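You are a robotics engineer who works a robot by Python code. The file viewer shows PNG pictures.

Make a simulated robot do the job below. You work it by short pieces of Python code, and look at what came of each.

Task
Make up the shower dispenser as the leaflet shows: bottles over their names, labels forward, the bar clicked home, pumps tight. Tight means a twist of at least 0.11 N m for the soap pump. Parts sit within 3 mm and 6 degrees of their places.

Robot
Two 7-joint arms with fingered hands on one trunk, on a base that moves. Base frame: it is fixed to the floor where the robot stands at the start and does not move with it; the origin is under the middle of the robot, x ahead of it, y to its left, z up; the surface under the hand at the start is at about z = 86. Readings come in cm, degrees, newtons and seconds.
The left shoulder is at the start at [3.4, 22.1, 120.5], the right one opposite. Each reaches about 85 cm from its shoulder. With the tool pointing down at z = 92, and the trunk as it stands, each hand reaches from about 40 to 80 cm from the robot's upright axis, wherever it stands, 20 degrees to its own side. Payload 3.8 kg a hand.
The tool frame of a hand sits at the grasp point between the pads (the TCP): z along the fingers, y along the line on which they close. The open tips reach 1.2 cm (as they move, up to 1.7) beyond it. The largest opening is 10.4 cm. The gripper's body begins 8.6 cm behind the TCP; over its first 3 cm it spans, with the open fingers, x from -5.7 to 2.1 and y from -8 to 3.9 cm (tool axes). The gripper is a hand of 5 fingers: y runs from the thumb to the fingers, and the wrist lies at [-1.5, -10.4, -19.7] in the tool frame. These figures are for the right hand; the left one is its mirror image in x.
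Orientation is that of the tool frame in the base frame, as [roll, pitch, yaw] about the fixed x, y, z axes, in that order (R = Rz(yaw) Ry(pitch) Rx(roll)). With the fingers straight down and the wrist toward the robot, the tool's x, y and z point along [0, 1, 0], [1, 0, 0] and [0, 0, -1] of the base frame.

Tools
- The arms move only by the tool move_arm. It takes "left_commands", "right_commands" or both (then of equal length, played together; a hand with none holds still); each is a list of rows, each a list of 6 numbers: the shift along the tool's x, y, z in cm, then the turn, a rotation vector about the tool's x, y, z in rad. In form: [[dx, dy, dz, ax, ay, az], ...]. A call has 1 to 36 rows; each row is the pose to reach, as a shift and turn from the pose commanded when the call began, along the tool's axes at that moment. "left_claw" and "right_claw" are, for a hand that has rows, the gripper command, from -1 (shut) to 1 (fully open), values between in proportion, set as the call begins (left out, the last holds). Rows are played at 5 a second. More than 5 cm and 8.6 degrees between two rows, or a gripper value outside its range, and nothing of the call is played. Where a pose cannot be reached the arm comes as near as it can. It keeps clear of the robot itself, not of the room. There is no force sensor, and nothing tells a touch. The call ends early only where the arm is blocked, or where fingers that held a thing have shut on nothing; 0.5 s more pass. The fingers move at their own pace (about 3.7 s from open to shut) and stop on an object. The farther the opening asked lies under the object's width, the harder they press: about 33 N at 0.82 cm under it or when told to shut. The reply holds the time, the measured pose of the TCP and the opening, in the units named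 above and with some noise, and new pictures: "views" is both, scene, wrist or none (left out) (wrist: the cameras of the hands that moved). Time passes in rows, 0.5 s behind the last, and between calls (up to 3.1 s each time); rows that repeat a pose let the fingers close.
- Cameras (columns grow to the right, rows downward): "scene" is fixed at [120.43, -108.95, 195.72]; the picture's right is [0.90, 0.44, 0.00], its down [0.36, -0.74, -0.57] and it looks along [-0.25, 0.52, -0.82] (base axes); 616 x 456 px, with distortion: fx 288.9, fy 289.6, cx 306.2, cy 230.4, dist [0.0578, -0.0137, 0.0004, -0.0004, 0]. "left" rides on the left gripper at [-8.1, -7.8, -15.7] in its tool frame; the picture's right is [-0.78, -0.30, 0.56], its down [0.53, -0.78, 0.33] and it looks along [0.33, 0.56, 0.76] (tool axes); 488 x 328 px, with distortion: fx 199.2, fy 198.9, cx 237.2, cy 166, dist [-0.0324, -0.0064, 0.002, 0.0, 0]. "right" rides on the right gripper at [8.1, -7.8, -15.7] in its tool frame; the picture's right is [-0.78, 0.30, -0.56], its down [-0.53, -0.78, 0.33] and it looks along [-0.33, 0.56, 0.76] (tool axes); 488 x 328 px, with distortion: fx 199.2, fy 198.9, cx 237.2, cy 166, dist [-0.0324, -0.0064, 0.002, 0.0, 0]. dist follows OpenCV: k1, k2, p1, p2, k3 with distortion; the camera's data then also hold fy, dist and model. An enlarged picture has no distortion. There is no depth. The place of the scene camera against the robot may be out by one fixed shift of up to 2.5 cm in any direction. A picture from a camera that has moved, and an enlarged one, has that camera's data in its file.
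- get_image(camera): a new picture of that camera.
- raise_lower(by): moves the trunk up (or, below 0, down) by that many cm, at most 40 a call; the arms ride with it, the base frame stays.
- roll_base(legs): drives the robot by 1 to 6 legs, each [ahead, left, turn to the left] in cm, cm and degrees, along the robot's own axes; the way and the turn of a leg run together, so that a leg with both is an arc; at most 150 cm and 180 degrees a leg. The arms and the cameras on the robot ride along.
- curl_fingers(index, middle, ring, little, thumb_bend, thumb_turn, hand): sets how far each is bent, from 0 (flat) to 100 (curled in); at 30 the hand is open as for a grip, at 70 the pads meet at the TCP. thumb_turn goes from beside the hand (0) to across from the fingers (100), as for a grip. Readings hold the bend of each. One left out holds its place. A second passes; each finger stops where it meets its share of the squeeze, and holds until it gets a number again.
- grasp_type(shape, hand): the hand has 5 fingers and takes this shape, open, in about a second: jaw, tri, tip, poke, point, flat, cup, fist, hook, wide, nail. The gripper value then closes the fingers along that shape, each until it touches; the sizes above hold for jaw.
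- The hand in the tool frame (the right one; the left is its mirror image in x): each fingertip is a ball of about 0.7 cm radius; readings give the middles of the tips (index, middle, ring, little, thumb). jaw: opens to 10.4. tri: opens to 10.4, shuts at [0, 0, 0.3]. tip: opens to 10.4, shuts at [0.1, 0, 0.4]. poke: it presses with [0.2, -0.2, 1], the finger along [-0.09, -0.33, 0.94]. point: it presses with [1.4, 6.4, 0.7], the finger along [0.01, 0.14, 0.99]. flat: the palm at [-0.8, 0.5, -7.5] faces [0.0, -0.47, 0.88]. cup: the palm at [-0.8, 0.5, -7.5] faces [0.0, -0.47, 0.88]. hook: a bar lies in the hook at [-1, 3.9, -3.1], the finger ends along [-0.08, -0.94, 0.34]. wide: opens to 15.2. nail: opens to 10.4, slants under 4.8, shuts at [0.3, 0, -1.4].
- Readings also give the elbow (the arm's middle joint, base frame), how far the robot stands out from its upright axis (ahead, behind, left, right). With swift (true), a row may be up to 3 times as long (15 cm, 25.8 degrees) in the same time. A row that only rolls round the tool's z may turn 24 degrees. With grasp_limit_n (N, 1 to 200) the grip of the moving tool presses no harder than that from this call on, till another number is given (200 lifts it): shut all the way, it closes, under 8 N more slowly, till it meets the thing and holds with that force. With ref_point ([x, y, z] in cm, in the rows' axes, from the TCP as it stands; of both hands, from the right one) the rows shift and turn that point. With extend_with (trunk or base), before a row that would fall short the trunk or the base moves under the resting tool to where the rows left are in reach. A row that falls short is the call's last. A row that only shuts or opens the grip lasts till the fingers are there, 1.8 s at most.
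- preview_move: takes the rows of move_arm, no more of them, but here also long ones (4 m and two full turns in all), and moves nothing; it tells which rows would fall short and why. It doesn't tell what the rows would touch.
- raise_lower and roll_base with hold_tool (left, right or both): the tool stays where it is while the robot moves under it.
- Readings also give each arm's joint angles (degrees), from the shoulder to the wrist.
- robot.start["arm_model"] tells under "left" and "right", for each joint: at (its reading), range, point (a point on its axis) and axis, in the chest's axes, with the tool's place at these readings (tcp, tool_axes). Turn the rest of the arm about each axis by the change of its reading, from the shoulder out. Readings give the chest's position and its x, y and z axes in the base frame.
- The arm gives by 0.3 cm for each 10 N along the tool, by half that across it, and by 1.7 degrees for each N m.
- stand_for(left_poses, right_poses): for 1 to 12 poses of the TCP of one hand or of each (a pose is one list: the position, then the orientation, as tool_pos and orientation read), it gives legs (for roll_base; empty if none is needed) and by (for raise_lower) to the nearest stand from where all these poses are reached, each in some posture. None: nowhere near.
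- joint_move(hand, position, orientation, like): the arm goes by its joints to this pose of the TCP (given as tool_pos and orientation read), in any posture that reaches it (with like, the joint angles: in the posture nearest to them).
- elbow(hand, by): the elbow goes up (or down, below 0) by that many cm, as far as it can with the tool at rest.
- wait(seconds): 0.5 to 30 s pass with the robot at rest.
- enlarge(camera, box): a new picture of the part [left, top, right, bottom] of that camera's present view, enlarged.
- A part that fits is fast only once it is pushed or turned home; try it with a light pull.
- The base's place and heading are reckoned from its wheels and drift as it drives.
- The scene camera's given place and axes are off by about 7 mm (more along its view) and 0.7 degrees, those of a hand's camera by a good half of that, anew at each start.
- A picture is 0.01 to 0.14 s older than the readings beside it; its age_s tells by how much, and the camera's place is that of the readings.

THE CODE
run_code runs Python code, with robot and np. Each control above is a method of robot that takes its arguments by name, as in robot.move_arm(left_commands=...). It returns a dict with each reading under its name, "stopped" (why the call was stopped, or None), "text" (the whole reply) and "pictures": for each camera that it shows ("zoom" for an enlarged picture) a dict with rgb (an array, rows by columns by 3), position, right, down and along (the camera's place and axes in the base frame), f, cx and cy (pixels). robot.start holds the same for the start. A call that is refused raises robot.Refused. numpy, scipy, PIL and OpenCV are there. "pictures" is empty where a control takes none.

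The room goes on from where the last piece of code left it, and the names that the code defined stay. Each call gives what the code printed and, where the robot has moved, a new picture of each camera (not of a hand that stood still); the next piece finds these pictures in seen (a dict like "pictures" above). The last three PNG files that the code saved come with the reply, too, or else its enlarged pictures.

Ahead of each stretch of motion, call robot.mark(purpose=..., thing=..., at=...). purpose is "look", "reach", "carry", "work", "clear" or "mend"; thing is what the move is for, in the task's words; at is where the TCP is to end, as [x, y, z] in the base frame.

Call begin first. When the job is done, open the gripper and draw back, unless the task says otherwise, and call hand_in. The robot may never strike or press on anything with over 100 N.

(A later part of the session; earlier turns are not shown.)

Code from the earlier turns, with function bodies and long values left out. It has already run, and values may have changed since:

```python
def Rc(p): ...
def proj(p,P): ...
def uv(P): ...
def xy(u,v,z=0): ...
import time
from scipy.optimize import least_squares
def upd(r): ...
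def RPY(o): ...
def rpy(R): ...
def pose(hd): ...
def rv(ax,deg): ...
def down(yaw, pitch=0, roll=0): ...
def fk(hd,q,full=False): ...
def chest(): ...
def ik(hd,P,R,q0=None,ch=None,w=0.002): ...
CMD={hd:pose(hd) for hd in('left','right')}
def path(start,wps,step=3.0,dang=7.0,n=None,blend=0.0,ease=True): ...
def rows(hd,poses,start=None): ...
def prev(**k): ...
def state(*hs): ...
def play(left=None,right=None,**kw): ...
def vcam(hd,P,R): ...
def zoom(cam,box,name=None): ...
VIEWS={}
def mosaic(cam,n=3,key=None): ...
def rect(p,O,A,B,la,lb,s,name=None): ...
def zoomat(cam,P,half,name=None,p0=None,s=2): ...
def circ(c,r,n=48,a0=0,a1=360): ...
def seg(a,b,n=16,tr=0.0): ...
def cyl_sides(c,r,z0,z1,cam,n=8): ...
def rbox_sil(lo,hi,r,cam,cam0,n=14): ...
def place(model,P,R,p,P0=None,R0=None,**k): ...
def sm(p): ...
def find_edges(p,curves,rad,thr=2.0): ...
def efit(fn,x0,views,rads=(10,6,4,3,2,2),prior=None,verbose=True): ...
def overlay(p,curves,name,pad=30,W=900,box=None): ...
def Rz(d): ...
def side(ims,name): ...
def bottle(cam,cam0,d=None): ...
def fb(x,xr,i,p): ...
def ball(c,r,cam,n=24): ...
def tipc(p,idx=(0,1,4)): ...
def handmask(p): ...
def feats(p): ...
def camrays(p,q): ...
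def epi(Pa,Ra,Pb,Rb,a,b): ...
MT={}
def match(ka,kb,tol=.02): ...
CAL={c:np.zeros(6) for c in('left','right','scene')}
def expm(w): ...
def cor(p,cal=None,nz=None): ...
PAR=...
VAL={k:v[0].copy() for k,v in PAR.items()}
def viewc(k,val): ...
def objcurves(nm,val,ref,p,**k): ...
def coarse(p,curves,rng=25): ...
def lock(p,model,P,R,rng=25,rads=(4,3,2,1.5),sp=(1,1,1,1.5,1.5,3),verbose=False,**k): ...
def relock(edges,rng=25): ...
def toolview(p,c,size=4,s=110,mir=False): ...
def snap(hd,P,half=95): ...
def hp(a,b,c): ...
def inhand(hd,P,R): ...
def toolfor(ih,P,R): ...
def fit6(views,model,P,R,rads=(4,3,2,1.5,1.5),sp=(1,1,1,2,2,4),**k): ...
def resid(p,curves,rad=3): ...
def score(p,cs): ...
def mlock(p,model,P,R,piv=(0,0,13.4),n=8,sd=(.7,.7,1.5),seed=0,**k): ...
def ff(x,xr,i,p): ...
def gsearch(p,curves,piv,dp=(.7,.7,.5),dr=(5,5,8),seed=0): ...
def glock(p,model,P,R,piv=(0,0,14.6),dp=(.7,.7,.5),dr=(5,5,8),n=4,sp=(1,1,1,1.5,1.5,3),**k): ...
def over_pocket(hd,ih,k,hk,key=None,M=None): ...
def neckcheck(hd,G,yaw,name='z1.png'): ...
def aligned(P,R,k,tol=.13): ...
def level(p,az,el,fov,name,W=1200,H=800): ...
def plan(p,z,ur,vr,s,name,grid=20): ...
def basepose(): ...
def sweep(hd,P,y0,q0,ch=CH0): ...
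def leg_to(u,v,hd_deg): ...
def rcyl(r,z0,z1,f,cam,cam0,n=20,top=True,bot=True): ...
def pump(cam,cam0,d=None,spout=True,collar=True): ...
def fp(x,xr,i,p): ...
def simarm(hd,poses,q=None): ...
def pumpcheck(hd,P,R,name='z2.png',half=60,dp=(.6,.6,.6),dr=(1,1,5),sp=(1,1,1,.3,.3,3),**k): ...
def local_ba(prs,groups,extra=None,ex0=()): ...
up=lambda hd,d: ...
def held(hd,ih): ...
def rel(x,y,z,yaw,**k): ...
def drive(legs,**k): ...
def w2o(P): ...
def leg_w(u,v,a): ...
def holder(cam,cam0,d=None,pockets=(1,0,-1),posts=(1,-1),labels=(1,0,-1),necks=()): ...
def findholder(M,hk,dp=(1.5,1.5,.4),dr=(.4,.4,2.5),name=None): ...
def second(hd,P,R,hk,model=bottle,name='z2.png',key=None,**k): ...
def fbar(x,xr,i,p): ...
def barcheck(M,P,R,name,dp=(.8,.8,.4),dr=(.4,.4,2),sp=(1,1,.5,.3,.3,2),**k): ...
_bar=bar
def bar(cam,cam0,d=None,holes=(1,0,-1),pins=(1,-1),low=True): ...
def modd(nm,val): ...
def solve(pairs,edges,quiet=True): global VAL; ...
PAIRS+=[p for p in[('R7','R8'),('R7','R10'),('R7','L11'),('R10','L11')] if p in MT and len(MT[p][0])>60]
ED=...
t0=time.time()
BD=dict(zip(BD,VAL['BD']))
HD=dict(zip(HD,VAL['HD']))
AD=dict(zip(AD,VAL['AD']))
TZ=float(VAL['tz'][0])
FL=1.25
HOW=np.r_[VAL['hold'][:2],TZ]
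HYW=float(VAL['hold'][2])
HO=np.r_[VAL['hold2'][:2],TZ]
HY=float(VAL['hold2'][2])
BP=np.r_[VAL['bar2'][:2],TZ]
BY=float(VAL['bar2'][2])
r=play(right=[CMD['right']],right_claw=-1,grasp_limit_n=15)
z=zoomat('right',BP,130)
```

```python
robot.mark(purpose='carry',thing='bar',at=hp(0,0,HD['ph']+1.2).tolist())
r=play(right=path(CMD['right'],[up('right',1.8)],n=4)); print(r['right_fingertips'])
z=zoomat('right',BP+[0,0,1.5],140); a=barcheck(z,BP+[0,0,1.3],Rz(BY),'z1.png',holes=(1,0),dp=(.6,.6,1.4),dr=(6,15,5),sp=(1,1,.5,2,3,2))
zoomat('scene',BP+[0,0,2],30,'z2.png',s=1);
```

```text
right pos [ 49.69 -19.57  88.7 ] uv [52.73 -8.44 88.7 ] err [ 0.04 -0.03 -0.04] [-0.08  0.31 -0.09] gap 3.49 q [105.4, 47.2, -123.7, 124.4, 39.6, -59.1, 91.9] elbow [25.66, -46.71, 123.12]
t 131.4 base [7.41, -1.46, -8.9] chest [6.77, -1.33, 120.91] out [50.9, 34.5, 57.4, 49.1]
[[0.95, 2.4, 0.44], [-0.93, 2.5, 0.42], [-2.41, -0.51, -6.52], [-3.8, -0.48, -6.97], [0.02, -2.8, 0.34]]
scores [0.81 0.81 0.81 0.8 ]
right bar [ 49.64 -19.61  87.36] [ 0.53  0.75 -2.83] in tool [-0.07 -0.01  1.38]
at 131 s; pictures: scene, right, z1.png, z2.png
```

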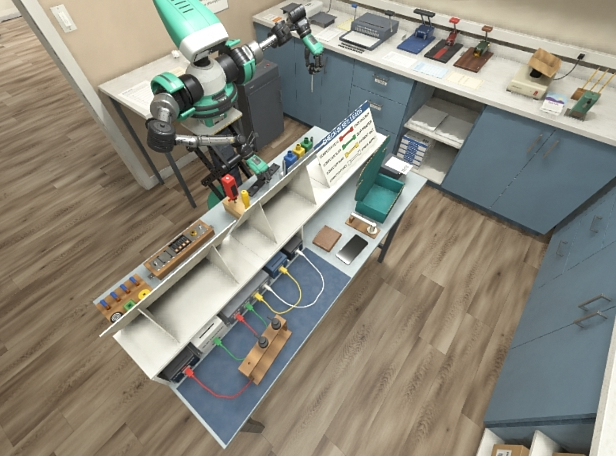

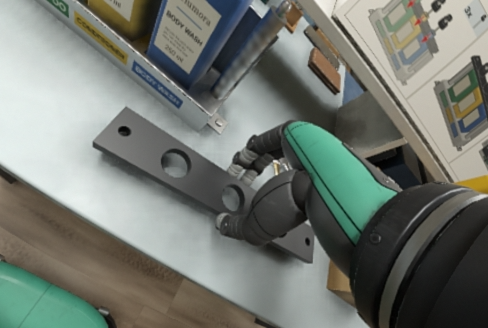

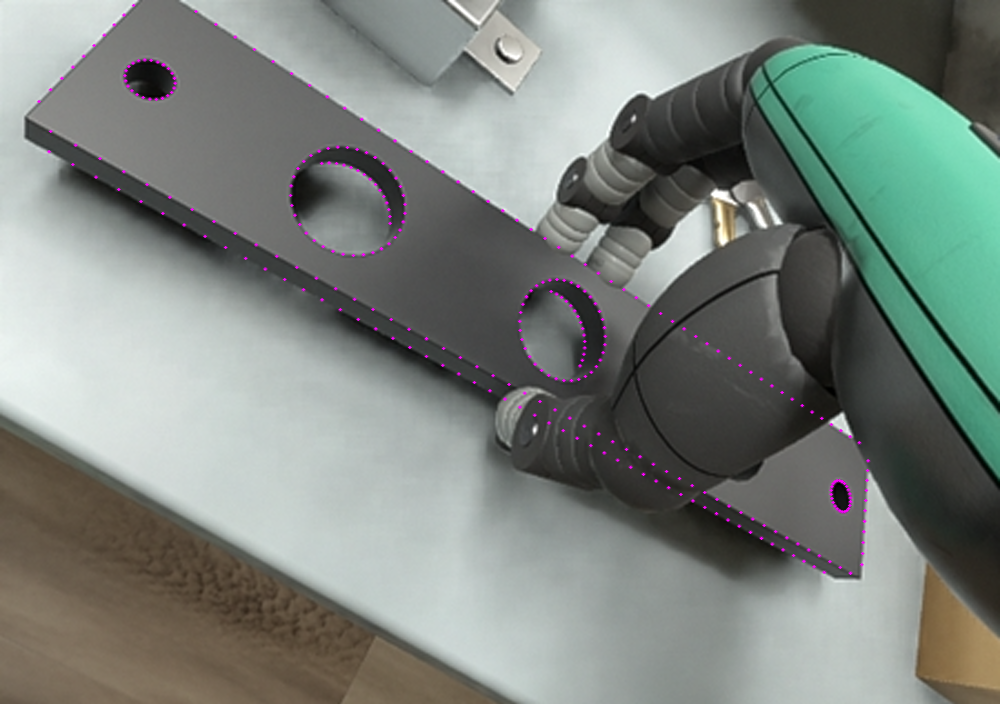

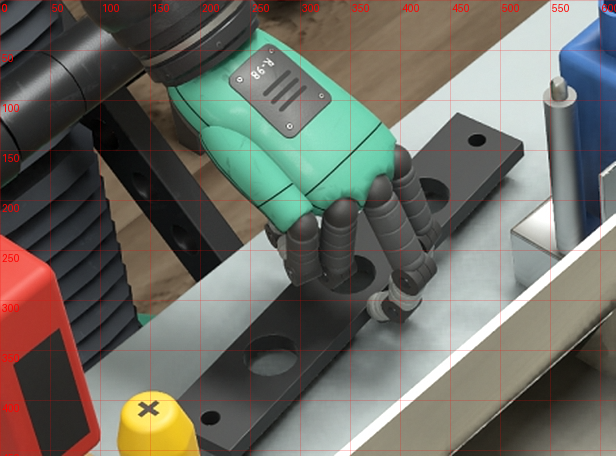

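```python
IHA=inhand('right',*a); NT=FL+BD['T']
w1=toolfor(IHA,hp(-8.5,-15,9),Rz(HY+4)); w2=toolfor(IHA,hp(-7.5,-4,NT+3),Rz(HY)); w3=toolfor(IHA,hp(0,0,NT+2.6),Rz(HY)); tg=toolfor(IHA,hp(0,0,NT+.9),Rz(HY))
pr=path(CMD['right'],[w1,w2,w3,tg],step=2.2,blend=2); print(len(pr))
r=play(right=pr); print(r['right_fingertips'])
def over_holder(key=None,necks=(),dp=(.6,.6,.6),dr=(4,8,3),P0=None):
    out=[]
    for hd,nm in(('right','z1.png'),('left','z2.png')):
        hk=dict(pockets=(),necks=necks); q=cor(mosaic(hd,4))
        Ph,Rh=glock(q,assy,HO,Rz(HY),piv=(0,0,8),dp=(.6,.6,.5),dr=(.4,.4,.5),sp=(.3,.3,.3,.2,.2,.2),n=2,**hk)
        Pb,Rb=glock(q,bar,*(P0 or held('right',IHA)),piv=(0,0,1),dp=dp,dr=dr,sp=(1,1,1,2,3,2),n=3)
        e=Rh.T@(Pb-Ph); Rr=Rh.T@Rb; print(hd,'holder',Ph-HO,'bar rel',e,rpy(Rr),'ends',e+Rr@[0,11.2,0],e+Rr@[0,-11.2,0]); out.append((e,Rr))
        overlay(q,place(bar,Pb,Rb,q)+place(assy,Ph,Rh,q,**hk),nm,W=1100)
    return out
def assy(cam,cam0,**k):
    c=holder(cam,cam0,**k); d=BD
    if cam0[0]<-5:
      for j in(1,0,-1):
        y=j*HD['pitch']; q=[[-d['w'],y-d['lw'],FL+d['l0']],[-d['w'],y+d['lw'],FL+d['l0']],[-d['w'],y+d['lw'],FL+d['l1']],[-d['w'],y-d['lw'],FL+d['l1']]]
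        c+=[seg(q[i],q[(i+1)%4],8,.08) for i in range(4)]
    return c
o=over_holder()
```

```text
20
right pos [ 60.81  -2.25 103.84] uv [ 59.87  10.86 103.84] err [-0.06  0.11 -0.25] [0.05 0.14 0.15] gap 3.49 q [112.2, 10.1, -104.2, 89.3, 69.3, -74.0, 85.4] elbow [34.51, -30.62, 128.25]
t 135.7 base [7.41, -1.46, -8.9] chest [6.74, -1.49, 120.72] out [59.2, 34.5, 57.4, 30.9]
[[0.95, 2.4, 0.44], [-0.93, 2.5, 0.42], [-2.41, -0.51, -6.52], [-3.8, -0.48, -6.97], [0.02, -2.8, 0.34]]
scores [0.48 0.47]
scores [0.65 0.65 0.65]
right holder [-0.06  0.02 -0.27] bar rel [-0.06 -0.03 16.87] [ 0.3  -0.59  0.33] ends [-0.12 11.17 16.93] [  0.01 -11.23  16.81]
scores [0.52 0.51]
scores [0.52 0.52 0.52]
left holder [ 0.01 -0.1  -0.01] bar rel [-0.02  0.02 16.71] [ 0.11 -0.57  0.29] ends [-0.08 11.22 16.73] [  0.03 -11.18  16.69]
at 136 s; pictures: scene, right, z1.png, z2.png
```

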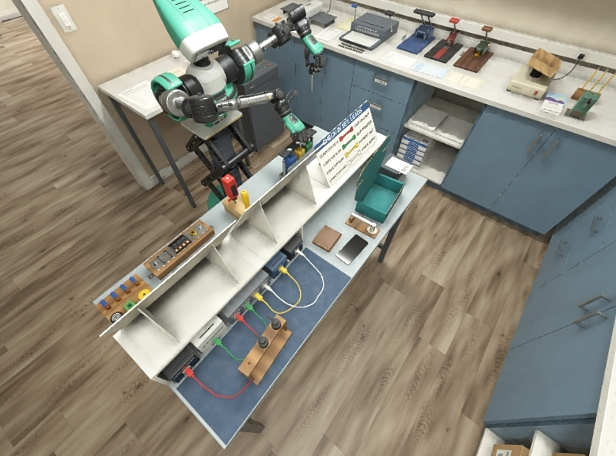

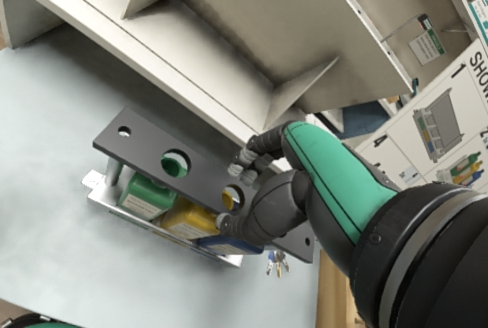

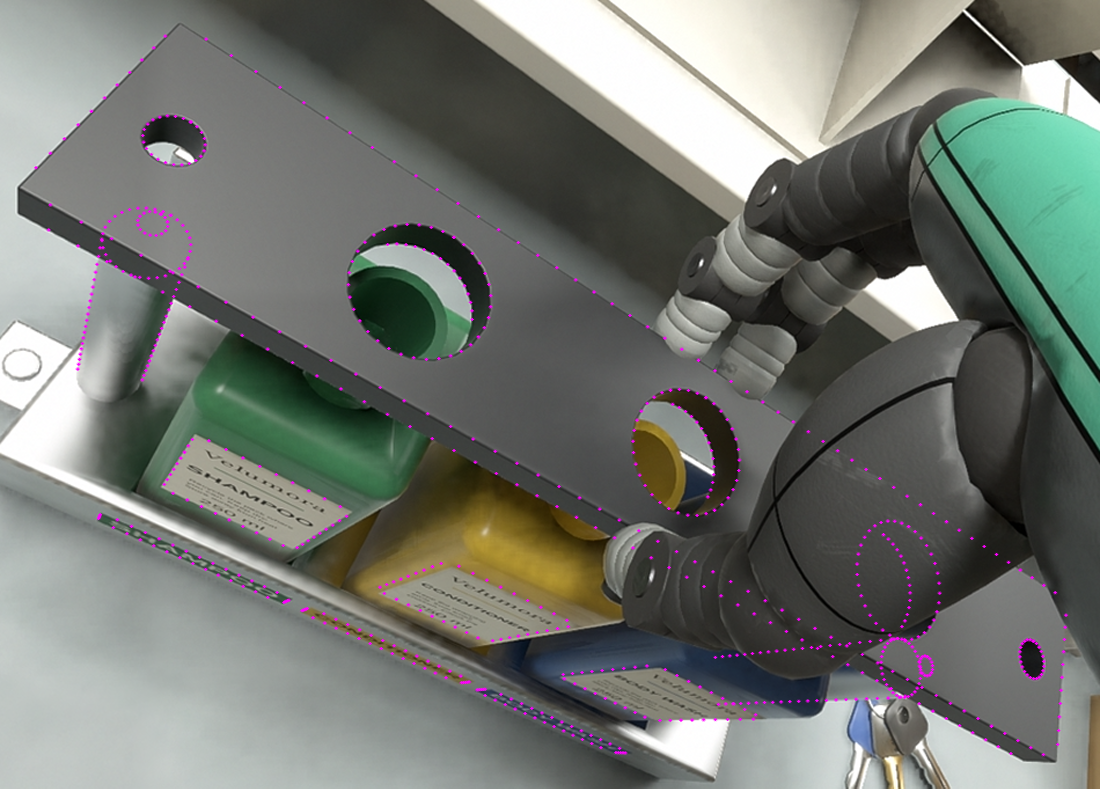

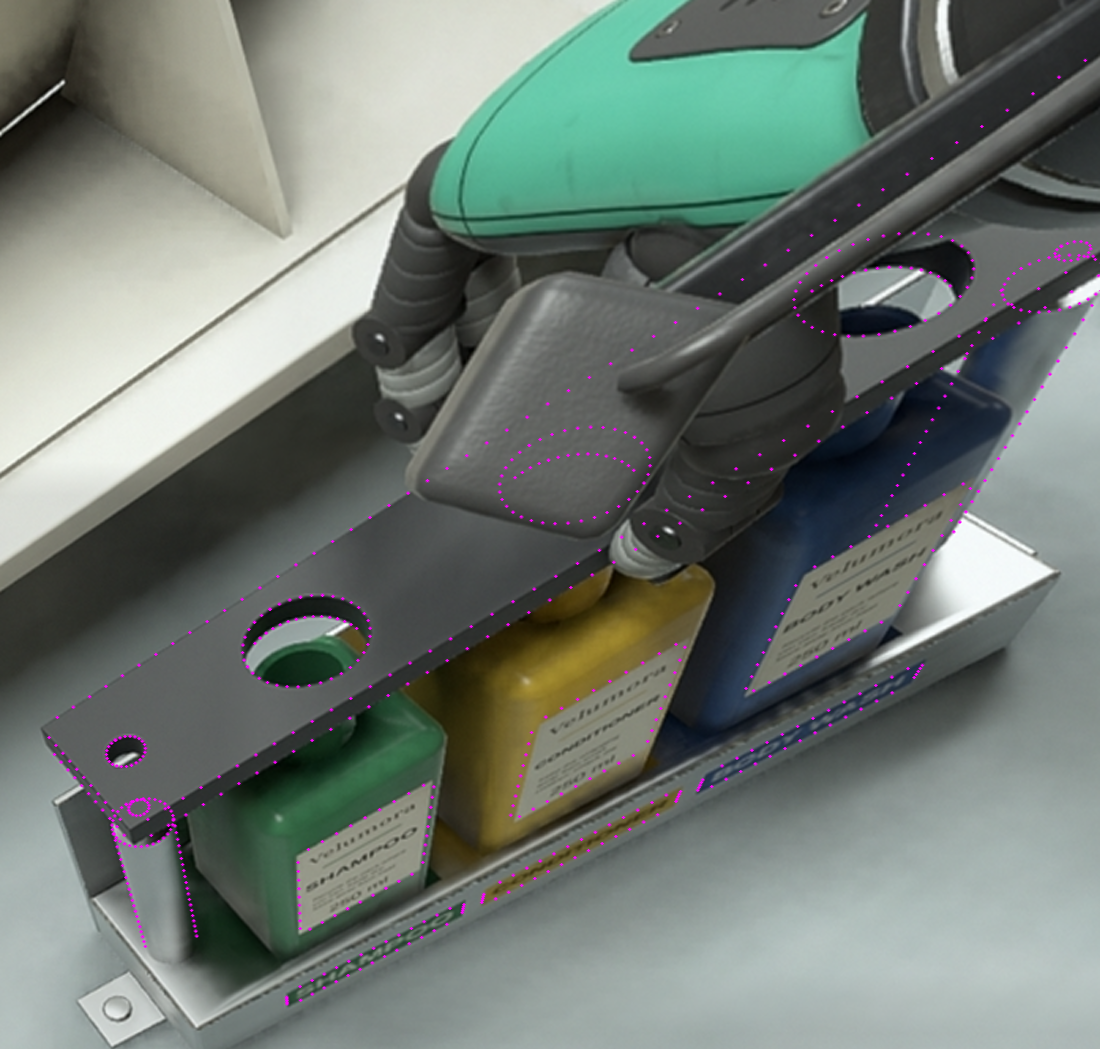

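```python
IHA=inhand('right',hp(-.04,0,16.78),Rz(HY)@RPY([.2,-.75,.3]))
a=toolfor(IHA,hp(0,0,NT+.4),Rz(HY)); b=toolfor(IHA,hp(0,0,NT-.6),Rz(HY))
r=play(right=[a]+path(a,[b],n=3)); print(r['right_fingertips'])
o=over_holder(necks=(1,))
```

```text
right pos [ 60.99  -2.46 102.41] uv [ 60.1   10.69 102.41] err [ 0.06 -0.1  -0.09] [-0.08 -0.08 -0.06] gap 3.49 q [111.1, 9.3, -105.9, 88.7, 68.7, -73.0, 86.6] elbow [34.95, -30.11, 128.41]
t 137.2 base [7.41, -1.46, -8.9] chest [6.65, -1.41, 120.93] out [59.2, 34.5, 57.4, 30.6]
[[0.95, 2.4, 0.44], [-0.93, 2.5, 0.42], [-2.41, -0.51, -6.52], [-3.8, -0.48, -6.97], [0.02, -2.8, 0.34]]
scores [0.46 0.46]
scores [0.61 0.61 0.61]
right holder [-0.05  0.06  0.03] bar rel [ 0.01 -0.08 15.2 ] [ 0.11 -0.   -0.17] ends [ 0.04 11.12 15.23] [ -0.02 -11.28  15.18]
scores [0.54 0.54]
scores [0.48 0.47 0.46]
left holder [ 0.03 -0.15 -0.12] bar rel [-0.   -0.04 15.24] [ 0.43 -0.14  0.06] ends [-0.01 11.15 15.32] [  0.01 -11.24  15.15]
at 137 s; pictures: scene, right, z1.png, z2.png
```

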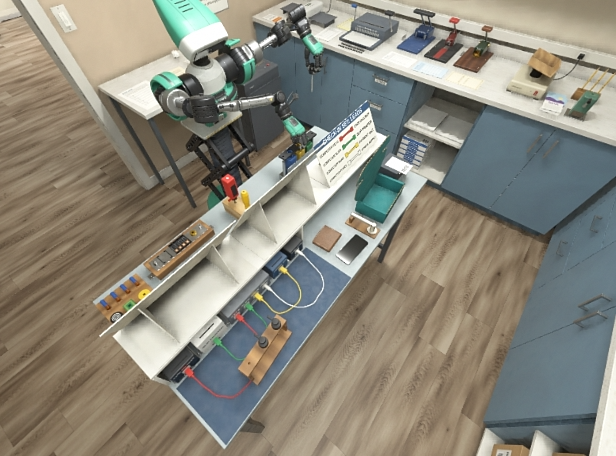

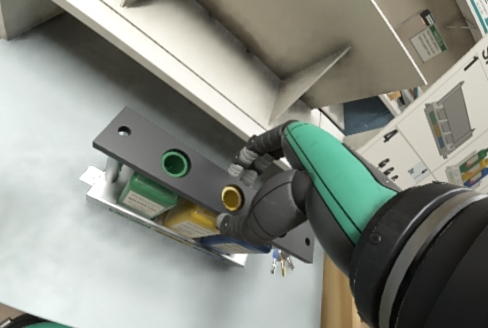

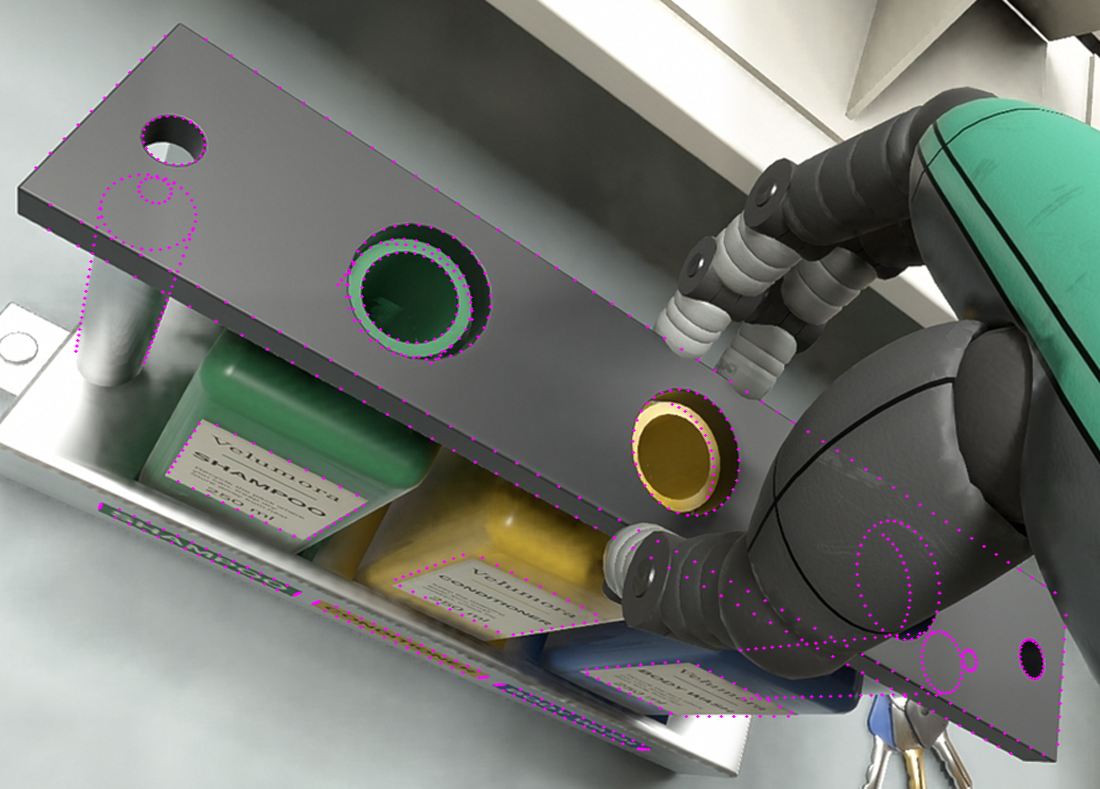

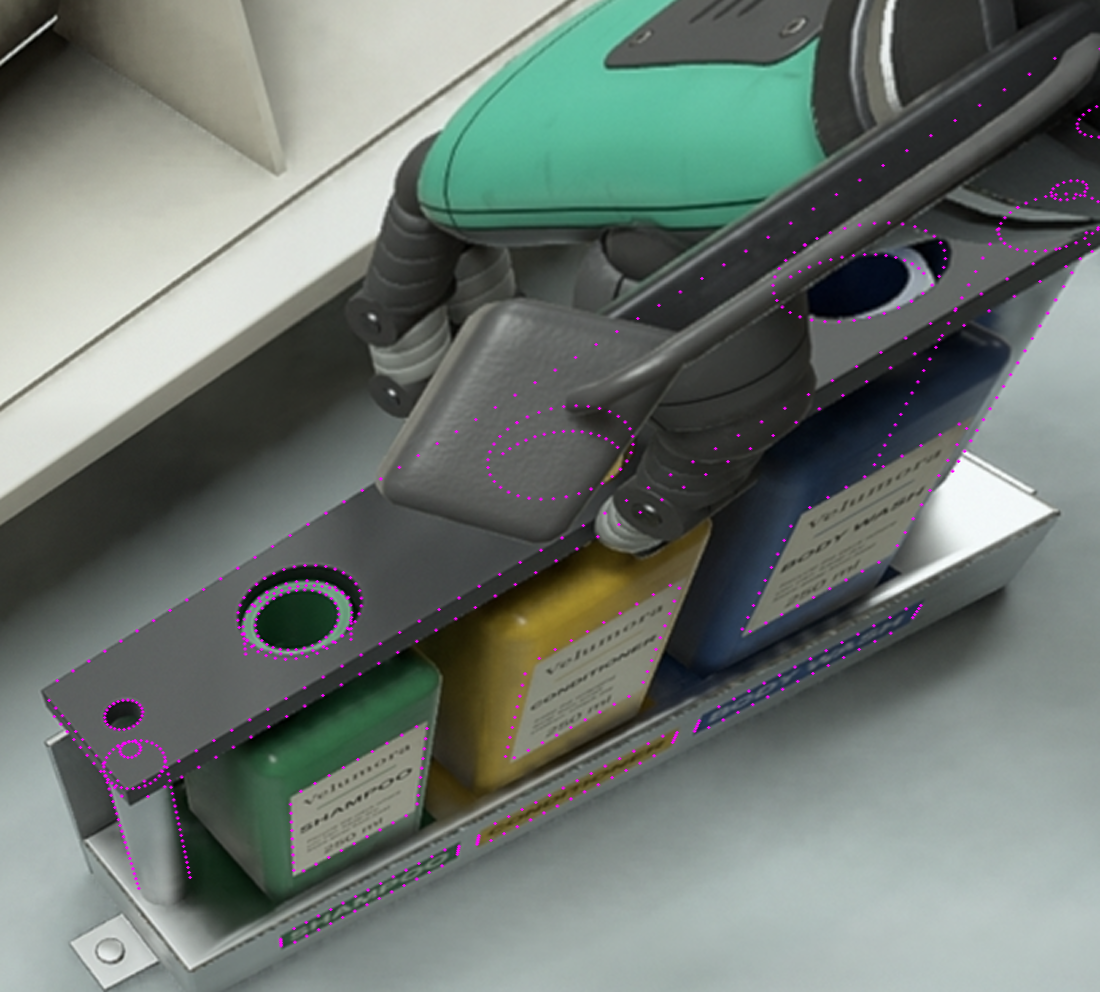

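```python
IHA=inhand('right',hp(0,-.06,15.22),Rz(HY)@RPY([.2,-.1,-.05]))
a=toolfor(IHA,hp(0,0,14.6),Rz(HY)); b=toolfor(IHA,hp(0,0,13.2),Rz(HY))
r=play(right=[a]+path(a,[b],n=5)); print(r['right_fingertips'])
o=over_holder(necks=(1,),dp=(.6,.6,1.))
```

```text
right pos [ 60.9   -2.41 100.51] uv [ 60.    10.72 100.51] err [-0.04 -0.11  0.03] [-0.16  0.03 -0.11] gap 3.48 q [109.2, 8.7, -106.8, 88.2, 67.1, -72.3, 87.3] elbow [35.16, -29.91, 127.43]
t 138.7 base [7.41, -1.46, -8.9] chest [6.64, -1.42, 120.93] out [59.2, 34.5, 57.4, 30.3]
[[0.8, 2.3, 0.43], [-0.93, 2.5, 0.42], [-2.41, -0.51, -6.52], [-3.8, -0.48, -6.97], [0.02, -2.8, 0.34]]
scores [0.52 0.52]
scores [0.55 0.55 0.55]
right holder [-0.05 -0.04 -0.01] bar rel [-0.02 -0.03 13.35] [ 0.33 -0.03  0.01] ends [-0.02 11.16 13.42] [ -0.02 -11.23  13.29]
scores [0.56 0.56]
scores [0.46 0.44 0.44]
left holder [ 0.01 -0.14 -0.09] bar rel [-0.06  0.   13.42] [0.68 0.31 0.19] ends [-0.09 11.2  13.55] [ -0.02 -11.2   13.29]
at 139 s; pictures: scene, right, z1.png, z2.png
```

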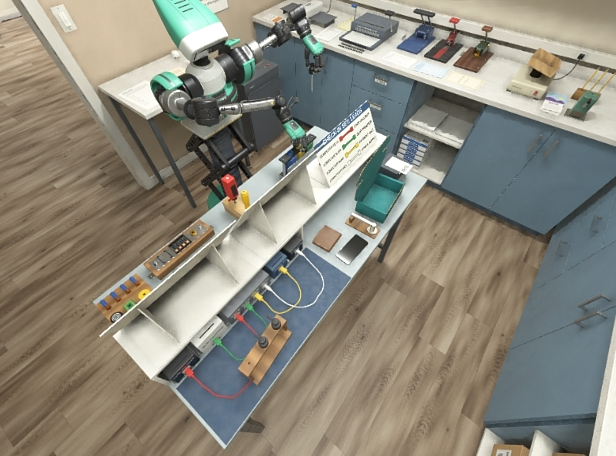

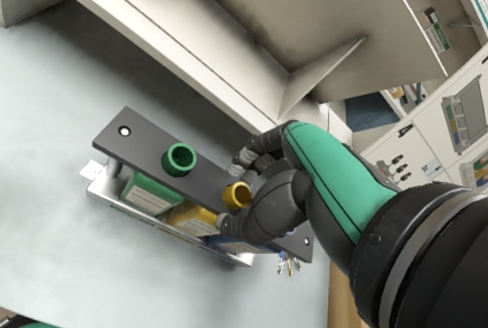

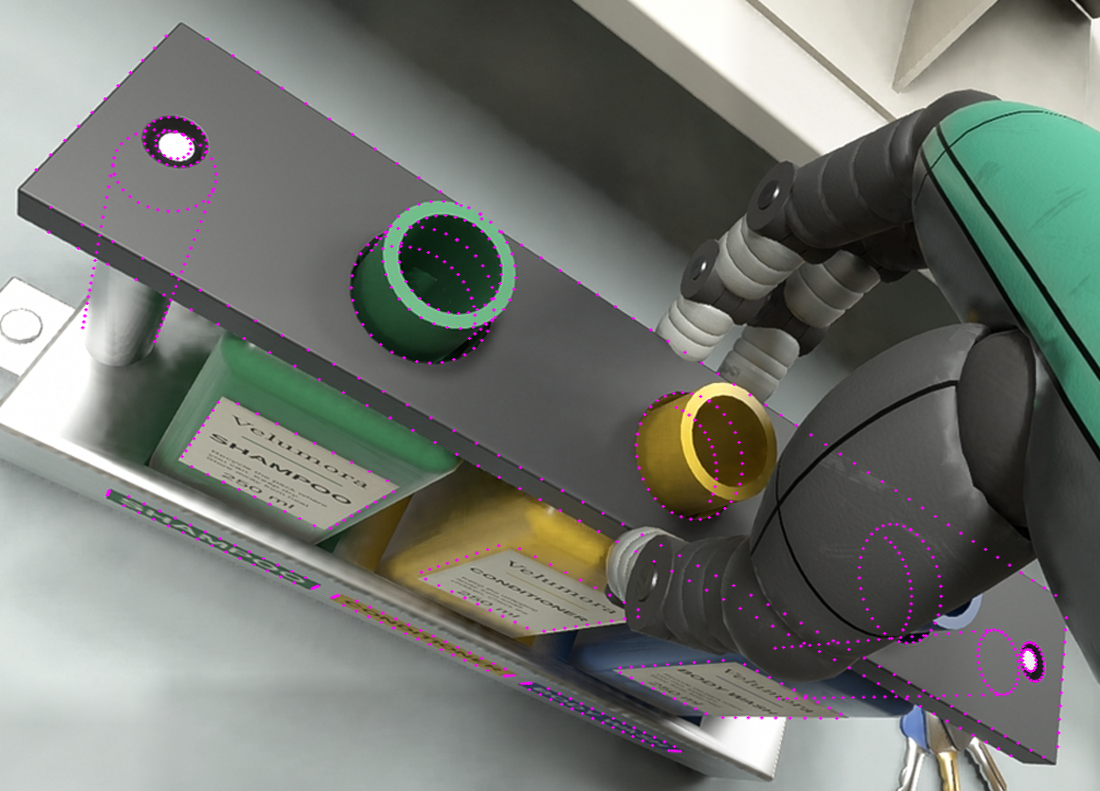

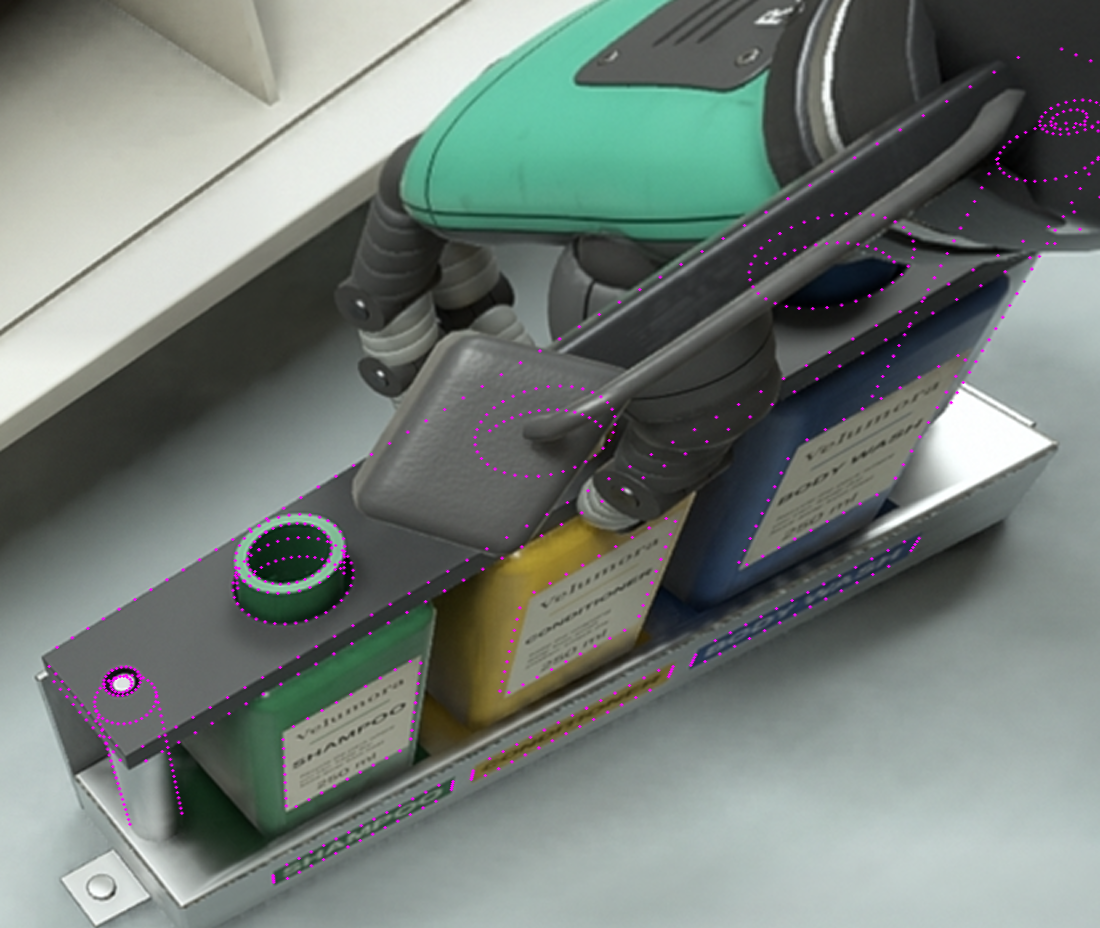

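```python
robot.mark(purpose='work',thing='bar',at=hp(0,11.2,15.3).tolist())
r=play(right=[CMD['right']],right_claw=0.08)
r=play(right=path(CMD['right'],[up('right',3.6)],n=3))
Rp_=down(HY+35)
pr=path(CMD['right'],[(hp(0,11.2,18.1),Rp_),(hp(0,11.2,16.3),Rp_)],n=11,blend=1)
r=play(right=pr,right_claw=-1); print(r['right_fingertips'])
o=over_holder(necks=(1,0,-1),dp=(.3,.3,.5),dr=(2,2,1),P0=(hp(0,0,13.35),Rz(HY)))
zs0=zoomat('scene',hp(0,0,14),51,'z3.png')
```

```text
right pos [ 60.79  -2.41 100.44] uv [ 59.89  10.7  100.44] err [-0.15 -0.11 -0.04] [-0.14  0.13 -0.11] gap 5.58 q [109.2, 8.8, -106.9, 88.4, 67.1, -72.3, 87.5] elbow [35.16, -29.91, 127.43]
t 140.4 base [7.41, -1.46, -8.9] chest [6.65, -1.4, 120.93] out [59.9, 34.5, 57.4, 30.3]
right pos [ 60.93  -2.33 104.06] uv [ 60.01  10.81 104.06] err [-0.01 -0.03 -0.02] [-0.24  0.15 -0.11] gap 5.58 q [113.3, 9.1, -104.9, 88.0, 71.4, -74.3, 84.9] elbow [34.43, -29.84, 129.09]
t 141.5 base [7.41, -1.46, -8.9] chest [6.72, -1.52, 120.7] out [59.9, 34.5, 57.4, 30.4]
right pos [ 62.65   8.63 102.23] uv [ 59.34  21.88 102.23] err [-0.07  0.02 -0.09] [0.   0.22 0.17] gap 0.01 q [103.9, -1.0, -99.2, 71.9, 75.9, -56.3, 46.3] elbow [36.23, -25.03, 124.62]
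t 144.1 base [7.41, -1.46, -8.9] chest [6.7, -1.51, 120.97] out [58.5, 34.5, 57.4, 29.8]
[[0.9, 0.17, 0.41], [-0.9, 0.17, 0.39], [-2.54, -0.73, -5.55], [-3.58, -0.69, -6.32], [0.05, -0.59, 0.29]]
scores [0.39 0.39]
scores [0.37 0.37 0.37]
right holder [0.02 0.08 0.11] bar rel [ 0.    0.   13.37] [1.1  0.78 0.57] ends [-0.1  11.2  13.58] [  0.11 -11.2   13.15]
scores [0.36 0.34]
scores [0.39 0.39 0.38]
left holder [ 0.01 -0.12 -0.05] bar rel [-0.07 -0.   13.41] [0.4  1.25 0.15] ends [-0.1  11.2  13.49] [ -0.05 -11.2   13.34]
at 144 s; pictures: scene, right, z1.png, z2.png, z3.png
```

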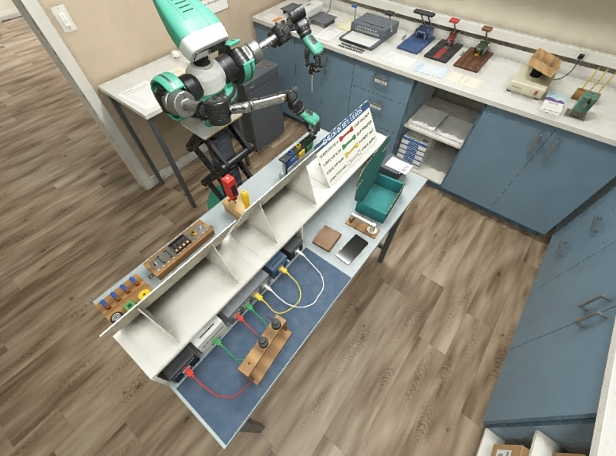

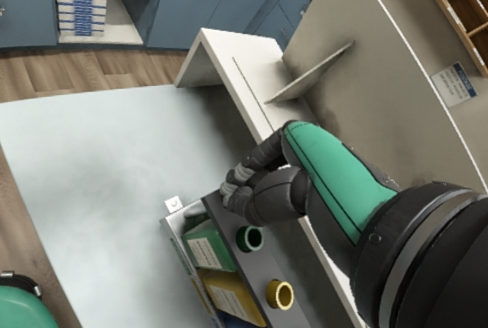

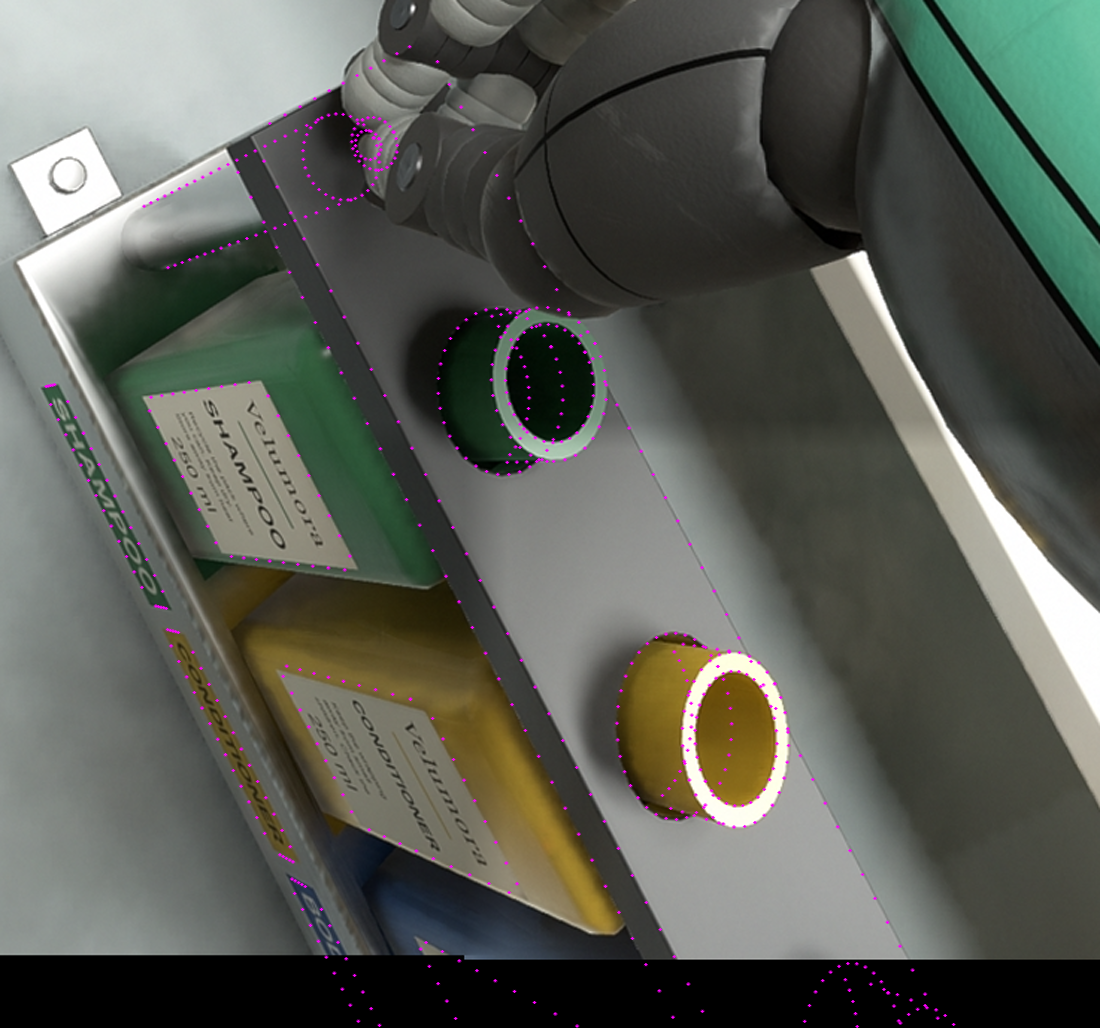

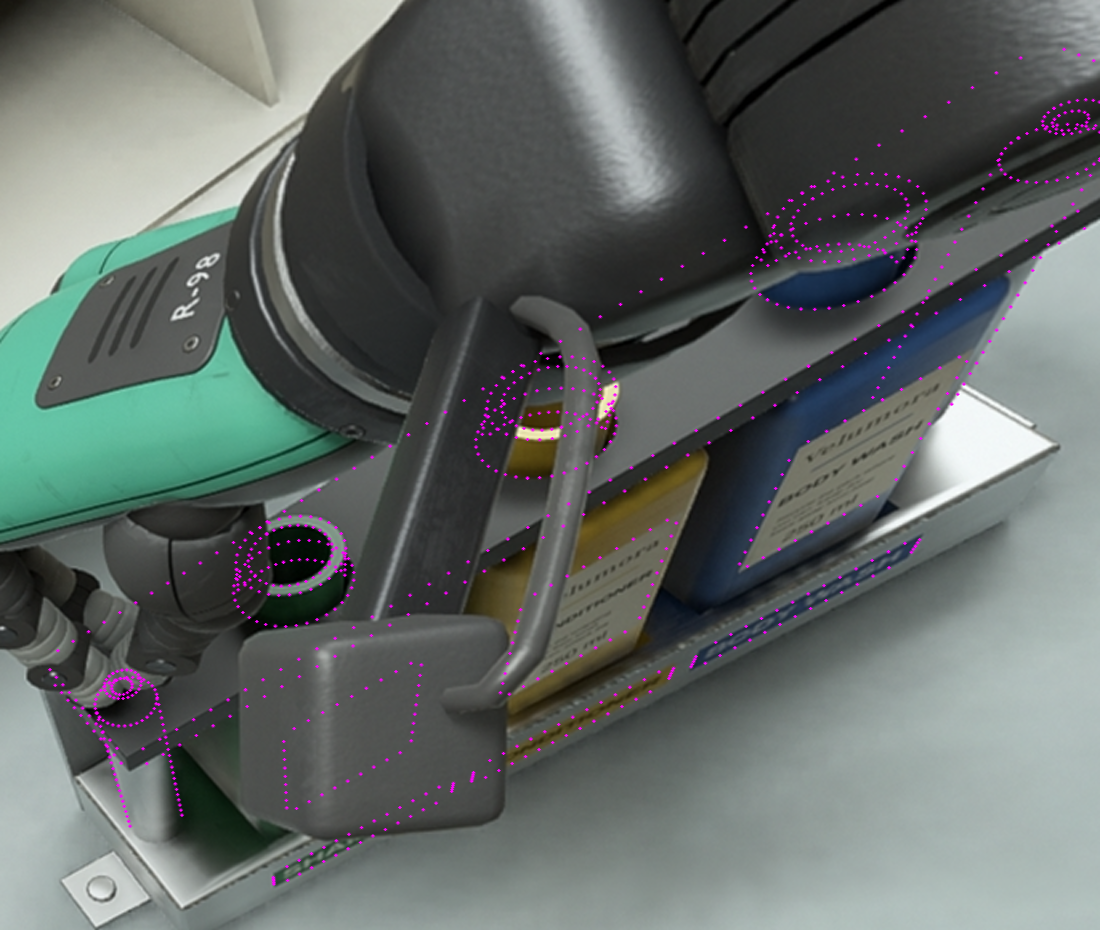

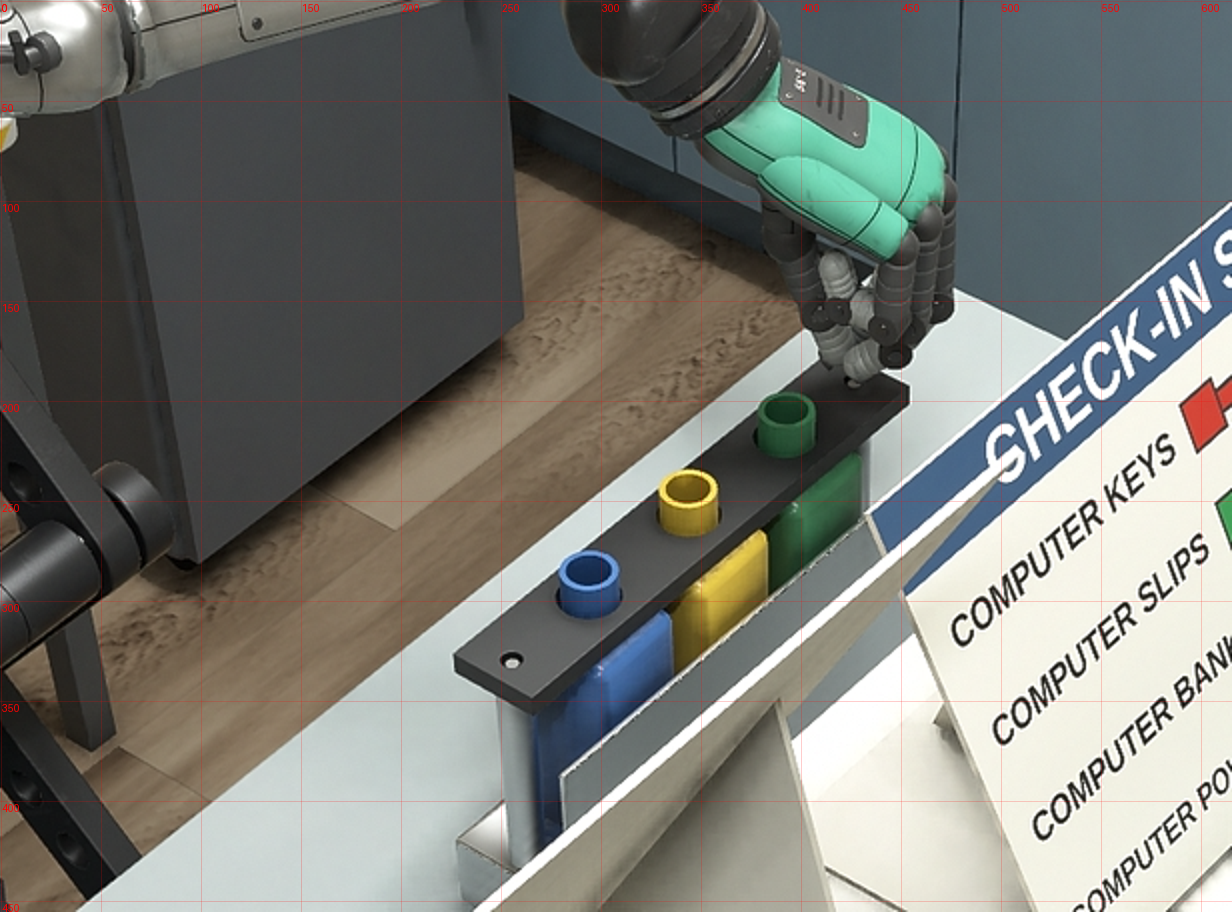

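```python
def scenebar(name='z3.png',p=None):
    p=p or zoomat('scene',HOW+[0,0,14],51,name); q=cor(p)
    def f(x,xr,i,p):
        ps=lambda x:(HOW+Rz(HYW)@x[:3],Rz(HYW)@RPY(x[3:]))
        return place(bar,*ps(x),p,*ps(xr),holes=(),low=False)
    x=efit(f,[0,0,13.35,0,0,0],[q],rads=(4,3,2,1.5),prior=np.array([.01,.01,1,3,3,.05]))
    print('scene bar',x,'ends z L,R',(x[2]+np.array([1,-1])*11.2*np.radians(x[3])).round(3)); return p
scenebar(p=zs0)
r=play(right=path(CMD['right'],[(hp(0,11.15,14.5),Rp_)],n=6)); print(r['right_fingertips'])
zs1=scenebar(); zoomat('right',hp(0,10,14),60,'z1.png');
```

```text
fit: n 327 inl 0.92 med 0.07
scene bar [ 0.    0.   13.4  -0.18  0.09  0.01] ends z L,R [13.37 13.44]
right pos [ 62.62   8.64 101.37] uv [ 59.3   21.89 101.37] err [-0.09  0.08  0.85] [0.18 0.09 0.07] gap 0.01 q [104.1, -1.2, -101.0, 71.7, 76.3, -54.4, 47.1] elbow [36.07, -24.95, 124.96]
t 145.8 base [7.4, -1.46, -8.9] chest [6.53, -1.57, 120.73] out [58.5, 34.5, 57.3, 29.8]
[[0.82, 0.12, 0.45], [-0.93, 0.14, 0.32], [-2.52, -0.56, -6.45], [-3.61, -0.65, -6.9], [-0.11, -0.39, 0.17]]
fit: n 314 inl 0.92 med 0.12
scene bar [ 0.    0.   13.37 -0.9   0.23  0.02] ends z L,R [13.2  13.55]
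at 146 s; pictures: scene, right, z3.png, z1.png
```

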